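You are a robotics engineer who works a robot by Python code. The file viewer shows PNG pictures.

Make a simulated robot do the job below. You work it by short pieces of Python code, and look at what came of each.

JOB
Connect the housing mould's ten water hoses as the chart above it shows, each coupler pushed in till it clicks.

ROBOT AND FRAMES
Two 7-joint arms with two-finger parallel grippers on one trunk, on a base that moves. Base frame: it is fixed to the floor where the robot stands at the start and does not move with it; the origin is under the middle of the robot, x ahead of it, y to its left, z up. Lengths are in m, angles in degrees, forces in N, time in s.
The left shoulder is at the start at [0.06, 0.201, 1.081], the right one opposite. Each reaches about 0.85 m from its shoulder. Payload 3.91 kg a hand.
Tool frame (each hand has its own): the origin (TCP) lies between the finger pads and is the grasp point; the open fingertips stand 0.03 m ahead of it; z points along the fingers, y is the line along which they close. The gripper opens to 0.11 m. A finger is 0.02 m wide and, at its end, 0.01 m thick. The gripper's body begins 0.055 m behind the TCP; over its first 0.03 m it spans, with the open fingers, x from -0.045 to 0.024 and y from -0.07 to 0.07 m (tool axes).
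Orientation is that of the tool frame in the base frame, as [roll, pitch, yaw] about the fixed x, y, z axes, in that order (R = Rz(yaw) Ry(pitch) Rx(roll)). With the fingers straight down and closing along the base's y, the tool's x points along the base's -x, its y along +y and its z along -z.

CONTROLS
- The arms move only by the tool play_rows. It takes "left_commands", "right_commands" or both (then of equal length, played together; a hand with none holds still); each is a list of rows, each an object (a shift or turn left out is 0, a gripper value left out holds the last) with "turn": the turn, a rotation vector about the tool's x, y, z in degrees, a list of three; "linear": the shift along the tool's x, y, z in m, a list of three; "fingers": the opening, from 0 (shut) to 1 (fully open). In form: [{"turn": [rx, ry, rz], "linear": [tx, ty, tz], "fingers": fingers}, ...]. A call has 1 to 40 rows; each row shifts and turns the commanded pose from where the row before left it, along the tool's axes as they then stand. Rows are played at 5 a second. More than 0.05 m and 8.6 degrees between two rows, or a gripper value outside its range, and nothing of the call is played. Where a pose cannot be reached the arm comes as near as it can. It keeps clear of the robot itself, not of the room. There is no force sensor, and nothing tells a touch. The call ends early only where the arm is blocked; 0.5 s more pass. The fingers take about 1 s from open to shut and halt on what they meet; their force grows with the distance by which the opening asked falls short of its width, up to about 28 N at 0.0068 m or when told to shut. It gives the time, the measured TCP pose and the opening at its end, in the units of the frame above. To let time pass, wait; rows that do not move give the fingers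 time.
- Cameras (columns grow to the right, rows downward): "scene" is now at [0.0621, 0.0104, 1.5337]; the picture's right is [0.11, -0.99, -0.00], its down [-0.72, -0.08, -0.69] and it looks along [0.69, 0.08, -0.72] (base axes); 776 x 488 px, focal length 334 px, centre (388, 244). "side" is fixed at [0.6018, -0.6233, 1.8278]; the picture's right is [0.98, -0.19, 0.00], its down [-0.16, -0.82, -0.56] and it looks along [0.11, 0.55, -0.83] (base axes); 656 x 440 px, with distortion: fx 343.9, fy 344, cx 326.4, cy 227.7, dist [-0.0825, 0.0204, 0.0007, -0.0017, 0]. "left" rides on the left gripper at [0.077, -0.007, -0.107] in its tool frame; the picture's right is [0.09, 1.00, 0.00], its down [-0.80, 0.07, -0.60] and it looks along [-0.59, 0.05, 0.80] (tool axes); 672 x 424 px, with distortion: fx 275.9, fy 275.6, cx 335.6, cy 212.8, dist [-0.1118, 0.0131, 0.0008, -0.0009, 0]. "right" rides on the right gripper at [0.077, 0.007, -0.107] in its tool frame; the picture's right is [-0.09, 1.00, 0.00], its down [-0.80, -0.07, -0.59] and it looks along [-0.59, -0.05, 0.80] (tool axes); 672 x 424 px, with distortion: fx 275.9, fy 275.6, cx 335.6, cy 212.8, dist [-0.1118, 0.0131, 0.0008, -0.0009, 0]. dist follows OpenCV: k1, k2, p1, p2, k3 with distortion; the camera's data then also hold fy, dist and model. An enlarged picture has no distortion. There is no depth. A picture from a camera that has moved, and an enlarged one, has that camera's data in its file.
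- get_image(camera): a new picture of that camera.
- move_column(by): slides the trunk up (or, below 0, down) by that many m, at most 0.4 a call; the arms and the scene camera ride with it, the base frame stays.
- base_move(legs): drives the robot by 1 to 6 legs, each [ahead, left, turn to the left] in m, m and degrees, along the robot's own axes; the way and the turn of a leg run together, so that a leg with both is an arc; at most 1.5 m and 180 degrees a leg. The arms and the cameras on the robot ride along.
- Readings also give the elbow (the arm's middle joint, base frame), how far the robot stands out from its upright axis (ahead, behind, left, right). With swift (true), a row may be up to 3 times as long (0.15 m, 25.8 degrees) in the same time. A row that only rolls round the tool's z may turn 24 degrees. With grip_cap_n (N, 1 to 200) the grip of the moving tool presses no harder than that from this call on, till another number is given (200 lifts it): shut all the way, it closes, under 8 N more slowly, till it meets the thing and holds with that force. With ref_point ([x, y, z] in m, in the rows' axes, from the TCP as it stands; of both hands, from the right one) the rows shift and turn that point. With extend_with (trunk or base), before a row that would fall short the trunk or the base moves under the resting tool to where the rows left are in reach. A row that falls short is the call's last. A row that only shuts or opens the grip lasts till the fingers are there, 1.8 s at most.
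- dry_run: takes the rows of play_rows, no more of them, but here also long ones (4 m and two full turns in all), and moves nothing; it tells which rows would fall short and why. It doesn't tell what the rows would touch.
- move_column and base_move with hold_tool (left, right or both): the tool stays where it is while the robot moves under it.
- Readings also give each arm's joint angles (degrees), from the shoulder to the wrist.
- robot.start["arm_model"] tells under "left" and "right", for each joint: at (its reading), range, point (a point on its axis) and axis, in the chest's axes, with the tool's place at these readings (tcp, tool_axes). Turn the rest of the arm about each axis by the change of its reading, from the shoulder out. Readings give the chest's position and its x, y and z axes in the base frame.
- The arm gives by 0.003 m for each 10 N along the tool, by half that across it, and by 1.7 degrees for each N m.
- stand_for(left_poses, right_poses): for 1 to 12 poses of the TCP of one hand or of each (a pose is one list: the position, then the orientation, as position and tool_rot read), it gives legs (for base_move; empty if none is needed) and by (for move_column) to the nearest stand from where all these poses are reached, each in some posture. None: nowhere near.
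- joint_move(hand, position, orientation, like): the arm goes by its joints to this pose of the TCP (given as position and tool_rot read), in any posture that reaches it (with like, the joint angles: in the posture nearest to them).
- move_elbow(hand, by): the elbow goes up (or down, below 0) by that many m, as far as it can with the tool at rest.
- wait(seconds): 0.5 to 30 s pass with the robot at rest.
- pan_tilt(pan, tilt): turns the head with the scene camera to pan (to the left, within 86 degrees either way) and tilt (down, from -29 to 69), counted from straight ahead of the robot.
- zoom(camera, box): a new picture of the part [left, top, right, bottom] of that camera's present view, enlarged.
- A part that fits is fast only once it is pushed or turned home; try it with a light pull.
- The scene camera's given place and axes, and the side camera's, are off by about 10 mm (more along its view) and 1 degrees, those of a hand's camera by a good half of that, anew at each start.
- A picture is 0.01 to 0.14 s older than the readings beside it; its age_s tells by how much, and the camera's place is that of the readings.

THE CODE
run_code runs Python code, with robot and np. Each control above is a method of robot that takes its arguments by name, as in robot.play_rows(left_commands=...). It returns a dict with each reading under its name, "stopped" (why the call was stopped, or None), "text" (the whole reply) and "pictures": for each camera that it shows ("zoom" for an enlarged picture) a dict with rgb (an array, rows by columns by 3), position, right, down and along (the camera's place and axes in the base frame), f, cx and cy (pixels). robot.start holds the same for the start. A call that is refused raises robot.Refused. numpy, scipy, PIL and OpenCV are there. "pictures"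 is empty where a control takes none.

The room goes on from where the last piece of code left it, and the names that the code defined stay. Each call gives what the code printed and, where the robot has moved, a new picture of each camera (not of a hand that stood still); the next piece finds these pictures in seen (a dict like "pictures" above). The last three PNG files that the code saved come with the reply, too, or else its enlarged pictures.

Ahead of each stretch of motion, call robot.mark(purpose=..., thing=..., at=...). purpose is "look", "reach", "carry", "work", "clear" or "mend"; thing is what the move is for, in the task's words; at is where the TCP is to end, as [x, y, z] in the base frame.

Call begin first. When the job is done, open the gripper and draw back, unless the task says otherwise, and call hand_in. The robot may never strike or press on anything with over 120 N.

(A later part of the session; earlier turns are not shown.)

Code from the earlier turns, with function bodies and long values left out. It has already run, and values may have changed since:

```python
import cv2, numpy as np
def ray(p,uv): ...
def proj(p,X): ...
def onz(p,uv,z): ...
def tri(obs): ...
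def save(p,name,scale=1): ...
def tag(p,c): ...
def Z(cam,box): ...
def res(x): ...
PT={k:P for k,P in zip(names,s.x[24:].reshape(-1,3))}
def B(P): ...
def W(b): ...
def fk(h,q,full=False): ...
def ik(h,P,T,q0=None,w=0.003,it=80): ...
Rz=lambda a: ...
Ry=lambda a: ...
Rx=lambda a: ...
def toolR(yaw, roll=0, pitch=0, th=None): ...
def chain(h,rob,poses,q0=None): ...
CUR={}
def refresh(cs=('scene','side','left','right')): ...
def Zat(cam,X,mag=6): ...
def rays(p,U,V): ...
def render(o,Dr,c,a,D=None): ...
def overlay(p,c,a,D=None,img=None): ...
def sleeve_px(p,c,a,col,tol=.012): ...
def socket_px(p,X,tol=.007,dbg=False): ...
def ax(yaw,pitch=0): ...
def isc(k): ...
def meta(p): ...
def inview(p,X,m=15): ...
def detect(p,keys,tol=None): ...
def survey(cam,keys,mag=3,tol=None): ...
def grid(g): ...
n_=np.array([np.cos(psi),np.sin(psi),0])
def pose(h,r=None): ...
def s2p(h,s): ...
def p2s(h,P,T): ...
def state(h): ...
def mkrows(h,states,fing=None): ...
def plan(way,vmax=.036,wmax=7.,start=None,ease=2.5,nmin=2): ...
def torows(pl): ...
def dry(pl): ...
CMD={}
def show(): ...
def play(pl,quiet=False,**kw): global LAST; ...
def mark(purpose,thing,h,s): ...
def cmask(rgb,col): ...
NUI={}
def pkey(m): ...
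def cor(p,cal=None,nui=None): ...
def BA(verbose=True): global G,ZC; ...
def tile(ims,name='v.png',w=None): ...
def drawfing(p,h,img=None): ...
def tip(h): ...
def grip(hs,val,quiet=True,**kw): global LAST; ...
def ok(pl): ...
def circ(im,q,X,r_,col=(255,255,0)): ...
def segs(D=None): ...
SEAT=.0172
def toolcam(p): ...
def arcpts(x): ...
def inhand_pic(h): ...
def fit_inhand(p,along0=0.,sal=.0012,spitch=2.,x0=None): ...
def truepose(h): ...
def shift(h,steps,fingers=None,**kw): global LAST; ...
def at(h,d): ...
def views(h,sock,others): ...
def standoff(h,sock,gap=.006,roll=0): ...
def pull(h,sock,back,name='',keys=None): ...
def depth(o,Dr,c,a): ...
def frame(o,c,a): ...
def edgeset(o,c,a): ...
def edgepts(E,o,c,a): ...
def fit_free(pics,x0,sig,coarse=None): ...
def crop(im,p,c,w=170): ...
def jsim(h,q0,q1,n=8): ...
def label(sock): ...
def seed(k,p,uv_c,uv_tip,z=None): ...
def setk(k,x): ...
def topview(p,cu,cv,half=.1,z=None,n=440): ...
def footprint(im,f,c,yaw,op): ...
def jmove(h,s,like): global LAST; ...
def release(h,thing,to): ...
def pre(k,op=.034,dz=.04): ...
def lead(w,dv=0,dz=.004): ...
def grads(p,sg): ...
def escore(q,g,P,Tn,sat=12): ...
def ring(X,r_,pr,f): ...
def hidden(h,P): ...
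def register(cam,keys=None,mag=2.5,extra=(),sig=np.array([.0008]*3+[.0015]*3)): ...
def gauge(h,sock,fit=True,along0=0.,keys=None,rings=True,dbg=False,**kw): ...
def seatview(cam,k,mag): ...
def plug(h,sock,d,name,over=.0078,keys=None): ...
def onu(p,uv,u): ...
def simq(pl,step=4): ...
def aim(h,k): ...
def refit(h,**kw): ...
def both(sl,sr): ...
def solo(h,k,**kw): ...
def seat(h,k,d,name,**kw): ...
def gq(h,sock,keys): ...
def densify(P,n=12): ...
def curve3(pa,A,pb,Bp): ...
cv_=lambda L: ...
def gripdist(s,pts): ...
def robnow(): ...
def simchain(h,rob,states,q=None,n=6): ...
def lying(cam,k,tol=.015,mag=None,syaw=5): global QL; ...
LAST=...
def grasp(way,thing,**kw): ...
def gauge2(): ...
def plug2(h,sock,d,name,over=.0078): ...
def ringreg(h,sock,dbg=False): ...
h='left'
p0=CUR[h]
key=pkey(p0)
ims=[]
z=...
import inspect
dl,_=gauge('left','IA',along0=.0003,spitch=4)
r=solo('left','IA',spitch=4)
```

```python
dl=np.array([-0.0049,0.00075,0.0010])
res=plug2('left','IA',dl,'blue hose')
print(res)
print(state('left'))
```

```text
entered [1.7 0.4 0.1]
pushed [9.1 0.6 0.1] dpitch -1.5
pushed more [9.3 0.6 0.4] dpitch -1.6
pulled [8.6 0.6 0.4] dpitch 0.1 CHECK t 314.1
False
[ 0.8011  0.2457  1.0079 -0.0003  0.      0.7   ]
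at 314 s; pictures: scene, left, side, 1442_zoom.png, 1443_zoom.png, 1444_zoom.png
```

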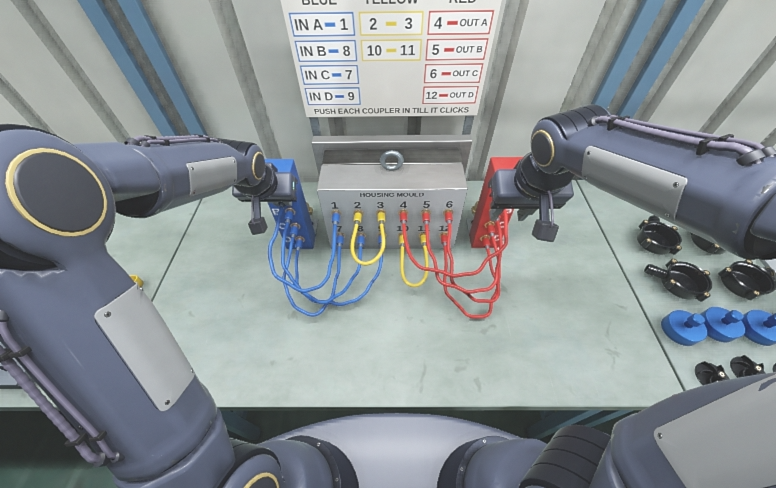

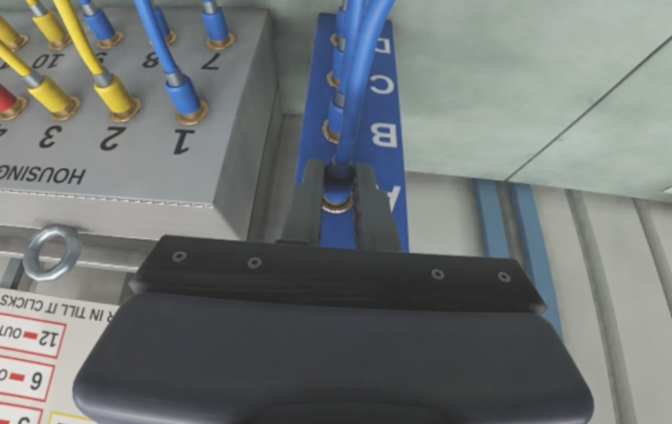

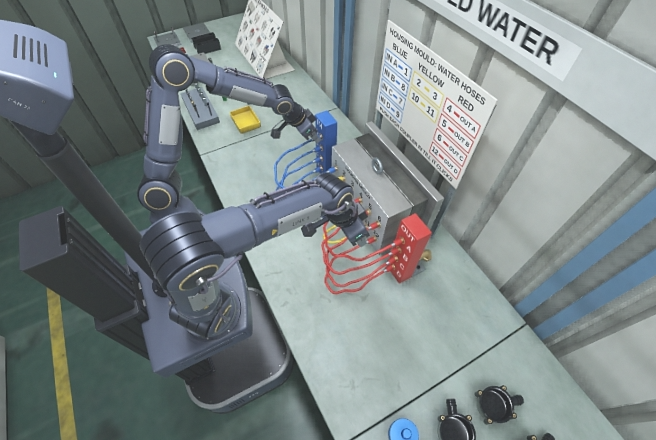

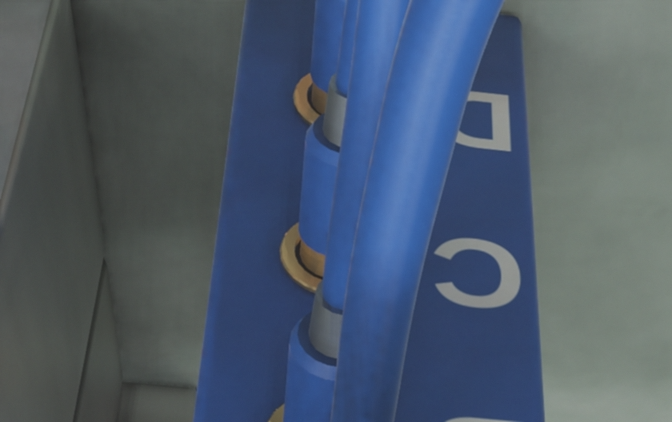

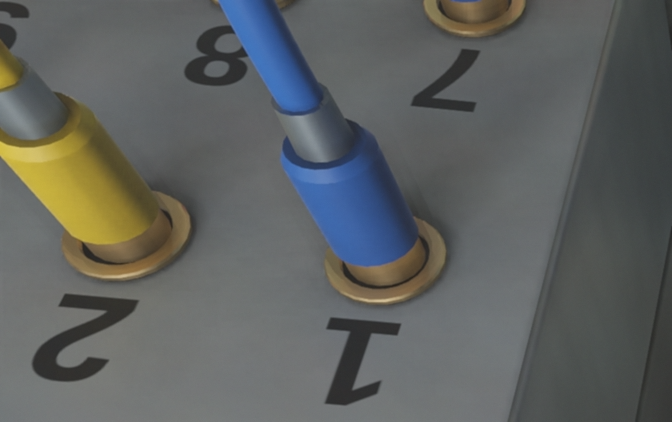

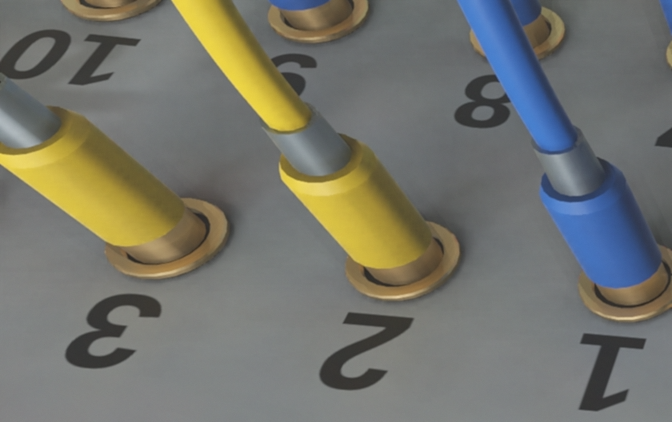

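```python
import dis
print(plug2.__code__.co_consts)
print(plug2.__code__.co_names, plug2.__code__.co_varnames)
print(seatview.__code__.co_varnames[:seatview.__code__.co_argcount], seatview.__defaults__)
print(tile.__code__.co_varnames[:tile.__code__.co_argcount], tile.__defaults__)
refresh()
tile([seatview('side',k,20) for k in ('IA','IB','IC','ID')])
```

```text
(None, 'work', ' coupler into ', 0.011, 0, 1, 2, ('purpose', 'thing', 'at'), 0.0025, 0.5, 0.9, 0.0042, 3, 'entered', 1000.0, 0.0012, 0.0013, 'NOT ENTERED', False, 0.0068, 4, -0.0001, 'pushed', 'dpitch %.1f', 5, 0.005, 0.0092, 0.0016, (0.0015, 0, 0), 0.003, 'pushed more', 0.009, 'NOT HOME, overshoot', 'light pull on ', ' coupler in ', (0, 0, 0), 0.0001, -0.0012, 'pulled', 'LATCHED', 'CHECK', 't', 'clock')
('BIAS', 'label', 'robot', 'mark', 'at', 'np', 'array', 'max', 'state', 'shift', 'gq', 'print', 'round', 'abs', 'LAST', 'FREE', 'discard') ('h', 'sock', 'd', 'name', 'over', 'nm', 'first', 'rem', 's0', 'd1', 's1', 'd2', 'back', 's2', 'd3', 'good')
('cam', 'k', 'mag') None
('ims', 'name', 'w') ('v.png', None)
at 314 s; pictures: v.png
```

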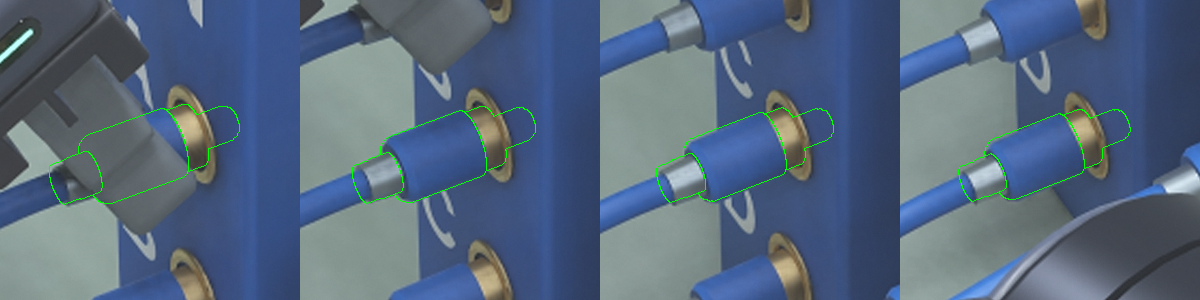

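```python
print(LAST)
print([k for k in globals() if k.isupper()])
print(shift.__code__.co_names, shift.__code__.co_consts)
dis.dis(plug2)
```

```text
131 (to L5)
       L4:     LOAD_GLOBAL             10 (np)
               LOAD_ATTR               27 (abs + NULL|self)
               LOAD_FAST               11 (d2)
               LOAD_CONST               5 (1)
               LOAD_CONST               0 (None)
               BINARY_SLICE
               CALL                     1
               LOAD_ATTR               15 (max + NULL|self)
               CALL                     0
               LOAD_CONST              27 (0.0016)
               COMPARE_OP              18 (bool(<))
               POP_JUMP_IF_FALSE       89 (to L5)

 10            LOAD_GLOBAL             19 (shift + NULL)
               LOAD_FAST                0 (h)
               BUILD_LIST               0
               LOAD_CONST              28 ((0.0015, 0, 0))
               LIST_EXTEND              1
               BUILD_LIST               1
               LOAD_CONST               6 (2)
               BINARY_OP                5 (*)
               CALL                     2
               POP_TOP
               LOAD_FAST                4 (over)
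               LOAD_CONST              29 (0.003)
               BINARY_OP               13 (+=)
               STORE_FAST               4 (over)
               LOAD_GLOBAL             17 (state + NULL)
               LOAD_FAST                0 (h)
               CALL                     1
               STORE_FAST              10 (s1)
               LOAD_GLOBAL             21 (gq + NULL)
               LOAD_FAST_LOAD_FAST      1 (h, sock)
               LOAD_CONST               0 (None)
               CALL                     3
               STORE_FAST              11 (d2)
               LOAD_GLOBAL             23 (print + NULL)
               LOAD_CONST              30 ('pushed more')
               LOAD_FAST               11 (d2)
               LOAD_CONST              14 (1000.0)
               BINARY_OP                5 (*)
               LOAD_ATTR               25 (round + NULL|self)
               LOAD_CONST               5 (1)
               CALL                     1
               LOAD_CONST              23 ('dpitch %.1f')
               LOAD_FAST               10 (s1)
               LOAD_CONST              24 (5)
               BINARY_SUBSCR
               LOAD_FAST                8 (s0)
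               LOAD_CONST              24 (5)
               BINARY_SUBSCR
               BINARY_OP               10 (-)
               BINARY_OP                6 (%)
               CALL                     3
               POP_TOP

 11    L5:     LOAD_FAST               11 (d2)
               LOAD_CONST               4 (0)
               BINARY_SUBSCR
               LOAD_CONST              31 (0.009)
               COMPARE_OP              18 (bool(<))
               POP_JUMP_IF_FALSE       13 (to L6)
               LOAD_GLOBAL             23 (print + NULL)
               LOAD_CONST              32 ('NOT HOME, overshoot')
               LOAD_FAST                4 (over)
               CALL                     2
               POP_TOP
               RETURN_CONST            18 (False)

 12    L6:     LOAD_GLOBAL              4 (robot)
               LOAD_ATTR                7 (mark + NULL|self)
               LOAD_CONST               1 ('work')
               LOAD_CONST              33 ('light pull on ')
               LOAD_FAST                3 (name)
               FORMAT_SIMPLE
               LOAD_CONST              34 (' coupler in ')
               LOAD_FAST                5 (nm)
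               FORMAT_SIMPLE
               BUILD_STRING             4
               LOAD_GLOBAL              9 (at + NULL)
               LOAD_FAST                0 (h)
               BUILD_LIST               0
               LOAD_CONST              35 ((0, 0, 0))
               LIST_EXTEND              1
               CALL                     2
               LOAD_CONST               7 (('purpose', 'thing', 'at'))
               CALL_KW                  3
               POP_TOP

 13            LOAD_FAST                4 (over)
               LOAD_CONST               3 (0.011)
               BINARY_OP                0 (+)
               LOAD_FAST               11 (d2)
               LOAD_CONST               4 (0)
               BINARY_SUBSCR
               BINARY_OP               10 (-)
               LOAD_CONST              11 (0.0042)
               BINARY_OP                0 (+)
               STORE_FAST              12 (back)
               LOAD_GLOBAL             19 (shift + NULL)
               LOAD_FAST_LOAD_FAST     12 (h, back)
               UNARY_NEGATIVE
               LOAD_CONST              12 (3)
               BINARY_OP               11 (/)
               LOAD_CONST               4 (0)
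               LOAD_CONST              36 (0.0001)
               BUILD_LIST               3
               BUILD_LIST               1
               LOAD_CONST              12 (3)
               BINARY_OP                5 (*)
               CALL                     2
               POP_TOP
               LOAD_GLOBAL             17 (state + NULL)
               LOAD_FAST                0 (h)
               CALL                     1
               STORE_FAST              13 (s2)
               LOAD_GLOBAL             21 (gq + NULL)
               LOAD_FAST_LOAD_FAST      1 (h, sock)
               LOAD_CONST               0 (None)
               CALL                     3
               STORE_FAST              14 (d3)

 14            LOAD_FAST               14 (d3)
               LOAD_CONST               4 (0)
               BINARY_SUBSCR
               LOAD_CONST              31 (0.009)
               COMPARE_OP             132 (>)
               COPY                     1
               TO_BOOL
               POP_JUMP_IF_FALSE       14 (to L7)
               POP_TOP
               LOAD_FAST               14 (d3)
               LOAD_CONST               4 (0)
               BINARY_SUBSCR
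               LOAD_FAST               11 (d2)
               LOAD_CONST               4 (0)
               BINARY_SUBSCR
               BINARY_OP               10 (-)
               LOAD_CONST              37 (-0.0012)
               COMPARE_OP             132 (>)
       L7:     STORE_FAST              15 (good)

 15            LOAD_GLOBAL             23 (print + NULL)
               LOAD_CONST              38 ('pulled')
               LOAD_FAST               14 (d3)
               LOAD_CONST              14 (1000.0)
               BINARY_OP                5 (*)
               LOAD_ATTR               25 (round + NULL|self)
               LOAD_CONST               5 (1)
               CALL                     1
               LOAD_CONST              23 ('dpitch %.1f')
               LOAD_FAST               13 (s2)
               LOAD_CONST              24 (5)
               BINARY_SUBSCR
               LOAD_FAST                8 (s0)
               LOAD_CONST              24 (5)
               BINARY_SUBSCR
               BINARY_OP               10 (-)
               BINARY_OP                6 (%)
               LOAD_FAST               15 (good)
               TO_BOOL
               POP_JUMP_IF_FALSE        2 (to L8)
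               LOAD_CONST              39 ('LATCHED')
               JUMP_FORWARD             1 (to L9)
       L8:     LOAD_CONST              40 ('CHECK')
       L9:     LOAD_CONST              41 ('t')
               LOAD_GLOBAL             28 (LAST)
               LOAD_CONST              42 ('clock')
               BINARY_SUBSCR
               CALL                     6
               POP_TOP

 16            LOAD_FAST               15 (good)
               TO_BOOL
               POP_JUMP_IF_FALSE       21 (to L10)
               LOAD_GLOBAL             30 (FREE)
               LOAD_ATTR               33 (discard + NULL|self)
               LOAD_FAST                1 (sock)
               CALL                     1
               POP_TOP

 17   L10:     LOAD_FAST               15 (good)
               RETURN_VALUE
at 314 s; pictures: none, as the robot has not moved
```

```python
import cv2
from PIL import Image
print(CMD if not isinstance(CMD,dict) else {k:(np.round(v,4) if not isinstance(v,tuple) else v) for k,v in CMD.items()})
print(SEAT if not isinstance(SEAT,dict) else list(SEAT.items())[:2])
ims=[]
for k in ('IA','IB','IC'):
    z=Zat('side',PT[k],12)
    rgb=z['rgb'] if isinstance(z,dict) else z
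    h,w=rgb.shape[:2]
    c=rgb[h//2-110:h//2+130,w//2-150:w//2+70]
    ims.append(cv2.resize(c,None,fx=2,fy=2,interpolation=cv2.INTER_CUBIC))
Image.fromarray(np.hstack(ims)).save('v.png')
```

```text
{'left': array([0.7872, 0.2446, 1.006 , 0.07  , 0.    , 0.    ]), 'right': array([  0.685,  -0.21 ,   1.08 ,   0.   ,   0.   , -10.   ])}
0.0172
at 314 s; pictures: v.png
```

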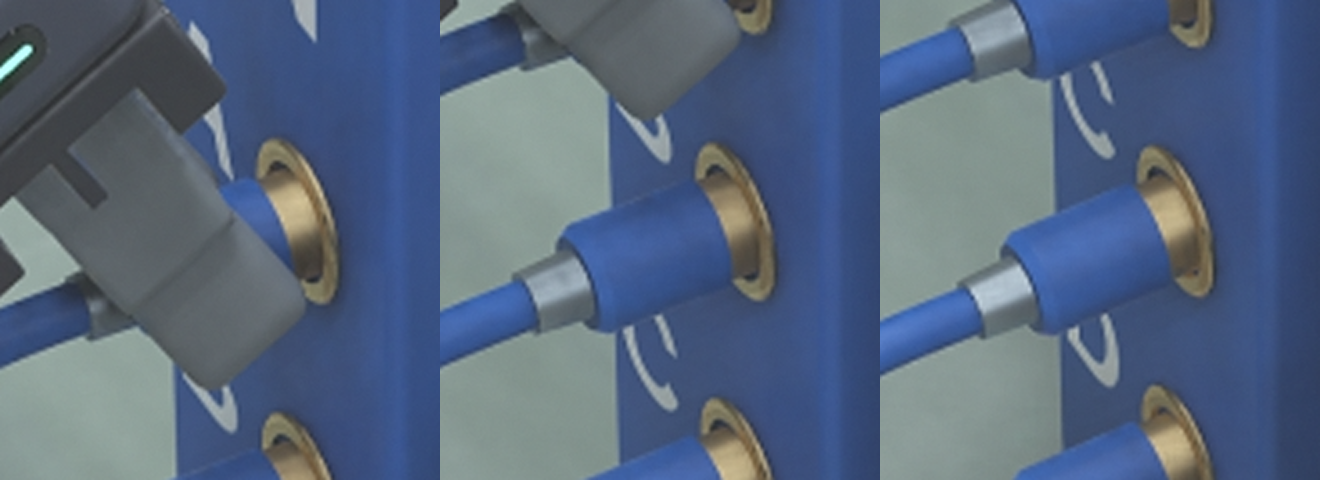

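```python
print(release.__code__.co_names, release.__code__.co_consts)
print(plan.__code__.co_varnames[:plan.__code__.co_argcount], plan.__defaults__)
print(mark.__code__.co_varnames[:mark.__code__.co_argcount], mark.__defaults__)
dis.dis(release)
```

```text
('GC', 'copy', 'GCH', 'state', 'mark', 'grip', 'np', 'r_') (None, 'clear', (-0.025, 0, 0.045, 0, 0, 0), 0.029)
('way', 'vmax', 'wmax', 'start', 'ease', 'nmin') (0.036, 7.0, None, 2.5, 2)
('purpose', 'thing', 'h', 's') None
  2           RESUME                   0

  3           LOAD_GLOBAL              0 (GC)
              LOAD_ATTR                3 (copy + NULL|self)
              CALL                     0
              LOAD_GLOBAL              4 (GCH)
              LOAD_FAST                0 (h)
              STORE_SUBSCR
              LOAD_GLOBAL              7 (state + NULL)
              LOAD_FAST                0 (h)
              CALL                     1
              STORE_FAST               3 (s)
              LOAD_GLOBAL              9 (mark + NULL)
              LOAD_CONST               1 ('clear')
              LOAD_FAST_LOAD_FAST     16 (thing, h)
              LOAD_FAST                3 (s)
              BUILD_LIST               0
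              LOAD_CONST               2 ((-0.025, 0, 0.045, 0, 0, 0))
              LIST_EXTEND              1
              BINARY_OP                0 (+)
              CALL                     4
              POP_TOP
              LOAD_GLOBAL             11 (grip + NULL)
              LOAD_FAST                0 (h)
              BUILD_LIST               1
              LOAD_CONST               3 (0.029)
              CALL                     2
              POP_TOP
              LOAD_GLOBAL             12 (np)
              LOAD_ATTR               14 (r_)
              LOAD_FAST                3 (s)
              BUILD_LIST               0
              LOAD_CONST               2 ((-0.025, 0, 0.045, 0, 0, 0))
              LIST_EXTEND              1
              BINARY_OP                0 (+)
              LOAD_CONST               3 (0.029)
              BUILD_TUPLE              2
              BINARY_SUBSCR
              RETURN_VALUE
at 314 s; pictures: none, as the robot has not moved
```

```python
wL=release('left','blue hose coupler in IN A',None)
end=[.70,.28,1.08,5,0,-8,.04]
mark('clear','blue hose coupler in IN A','left',np.array(end[:6]))
pl=plan({'left':[wL,end]})
print(wL, ok(pl))
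r=play(pl)
print(state('left'), LAST.get('stopped'))
```

```text
[ 0.7758  0.2458  1.0484 -0.0003  0.      0.7     0.029 ] True
t 317.3 rows 7
left [ 0.7018  0.2802  1.0786  5.2492 -0.0935 -7.8   ] open 0.0399 q [-18.8, 9.3, -21.0, 101.3, -22.2, 48.3, 11.6] elb [0.32 0.29 1.4 ]
right [ 0.6836 -0.2103  1.0785 -0.2989  0.1901 -9.5998] open 0.0404 q [-37.3, 11.0, -29.0, 104.6, -22.0, 49.8, 18.1] elb [ 0.32 -0.28  1.4 ]
[ 0.7018  0.2802  1.0786  5.2492 -0.0935 -7.8   ] None
at 317 s; pictures: scene, left, side
```

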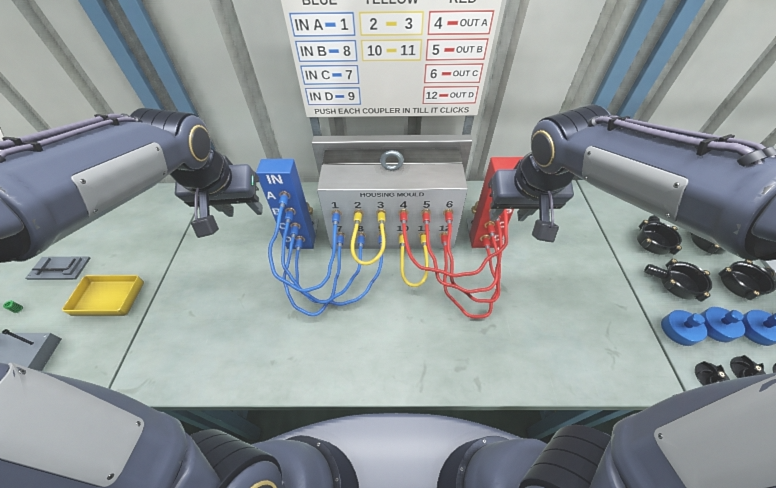

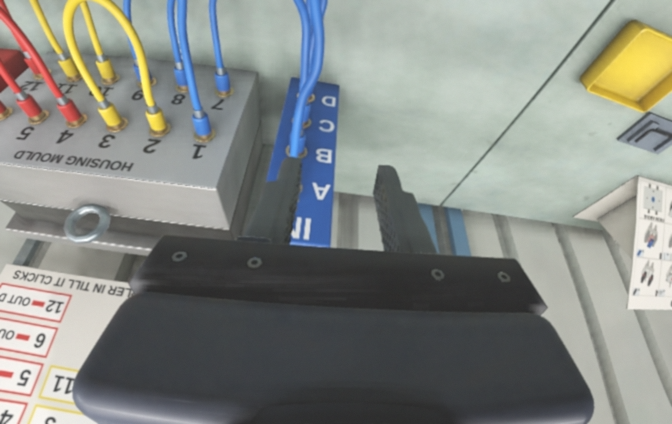

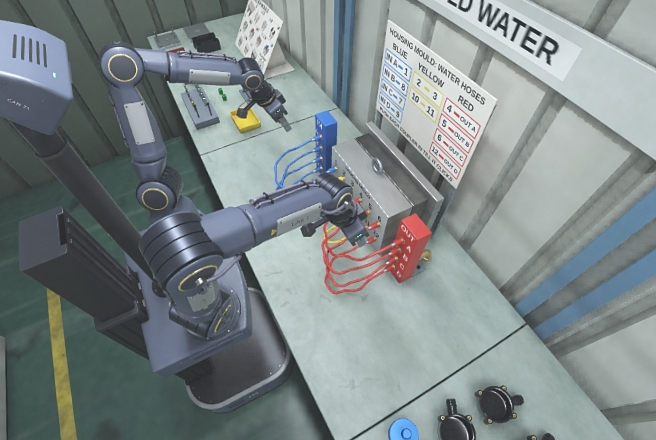

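```python
refresh()
def crop_at(cam,k,mag,r=100):
    z=Zat(cam,PT[k],mag); rgb=z['rgb']; h,w=rgb.shape[:2]
    c=np.ascontiguousarray(rgb[h//2-r:h//2+r,w//2-r-20:w//2+r-20]); 
    cv2.putText(c,k,(4,18),cv2.FONT_HERSHEY_SIMPLEX,.6,(255,255,0),2)
    return c
row1=np.hstack([crop_at('side',k,11) for k in ('IA','IB','IC','ID')])
row2=np.hstack([crop_at('side',k,8) for k in ('OA','OB','OC','OD')])
Image.fromarray(cv2.resize(np.vstack([row1,row2]),None,fx=1.5,fy=1.5,interpolation=cv2.INTER_CUBIC)).save('a.png')
a=Zat('left',(PT['2']+PT['9'])/2,3)['rgb']; b=Zat('right',(PT['5']+PT['10'])/2,3)['rgb']
Image.fromarray(np.hstack([a[::-1,::-1],b[::-1,::-1]])).save('b.png')
z=robot.zoom(camera='scene',box=[250,160,530,336])['pictures']['zoom']['rgb']
Image.fromarray(cv2.resize(z,None,fx=1.6,fy=1.6,interpolation=cv2.INTER_CUBIC)).save('c.png')
```

```text
at 317 s; pictures: a.png, b.png, c.png
```

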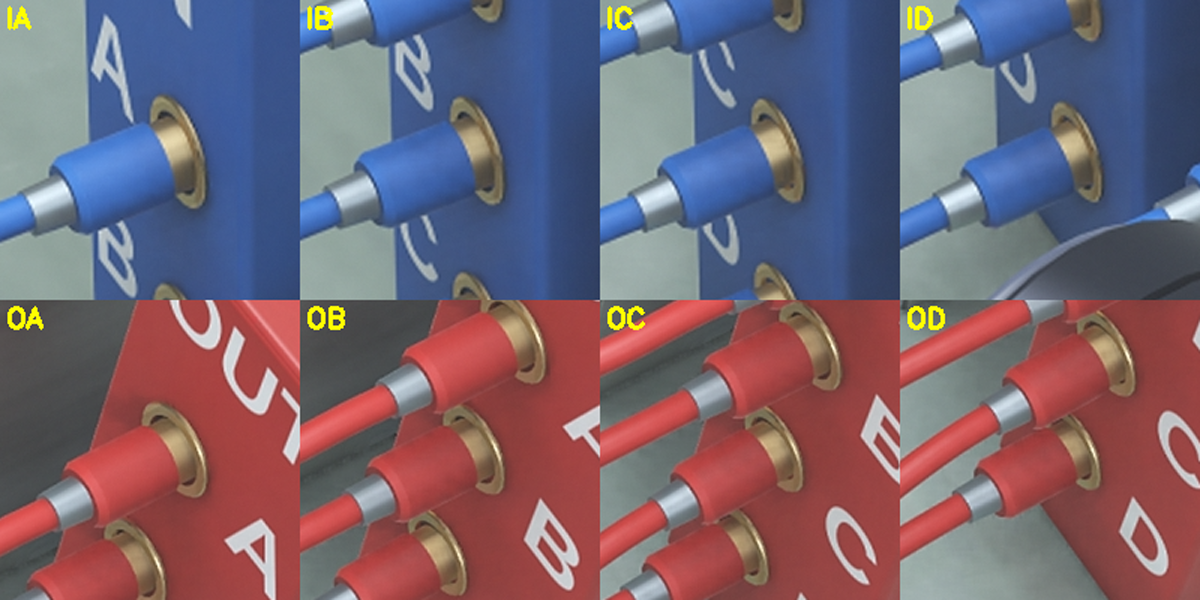

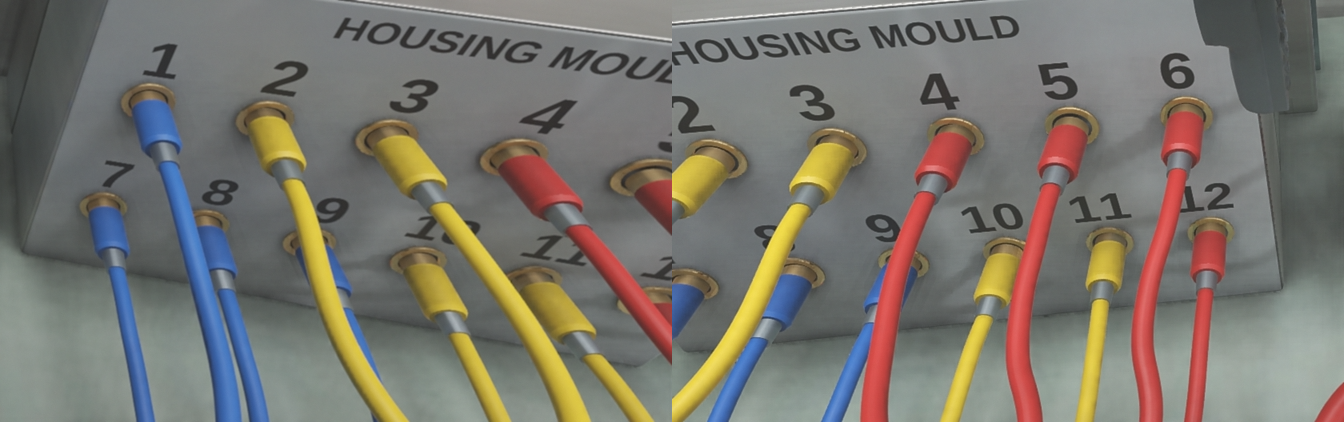

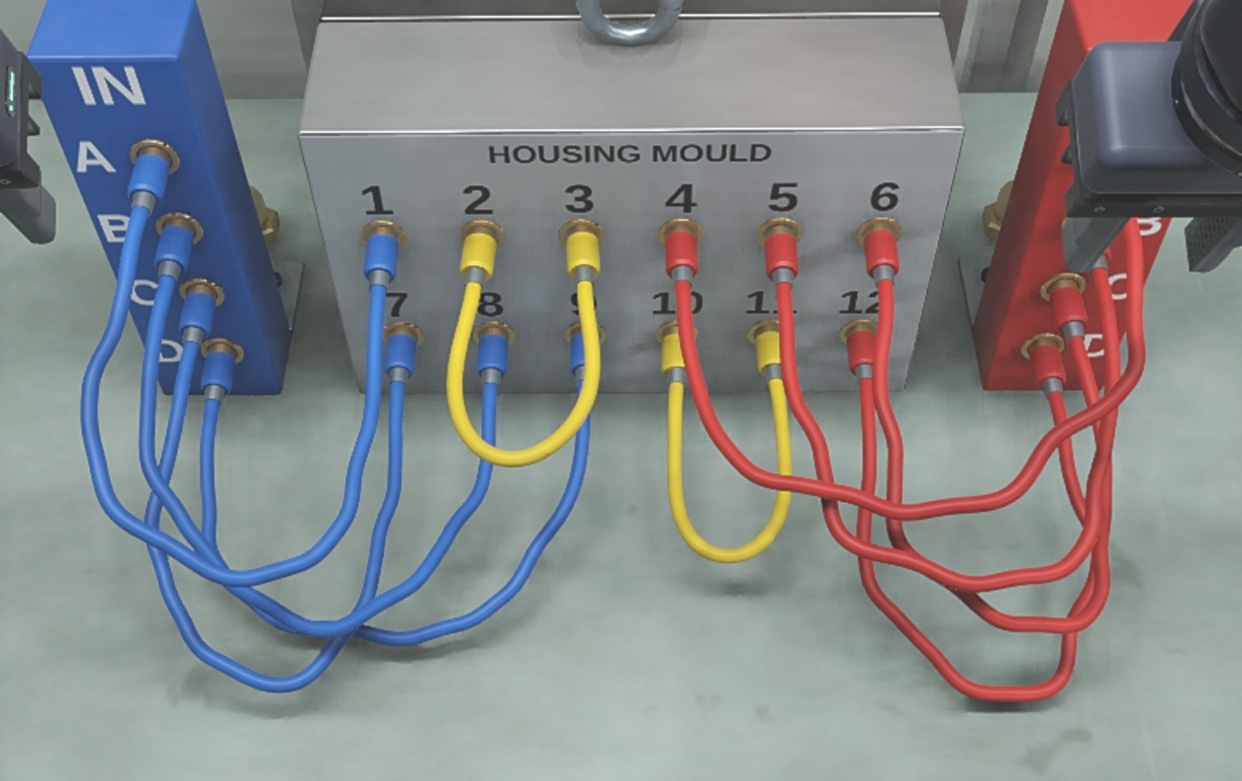

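Request:
hand_in()

```text
Handed in.
```

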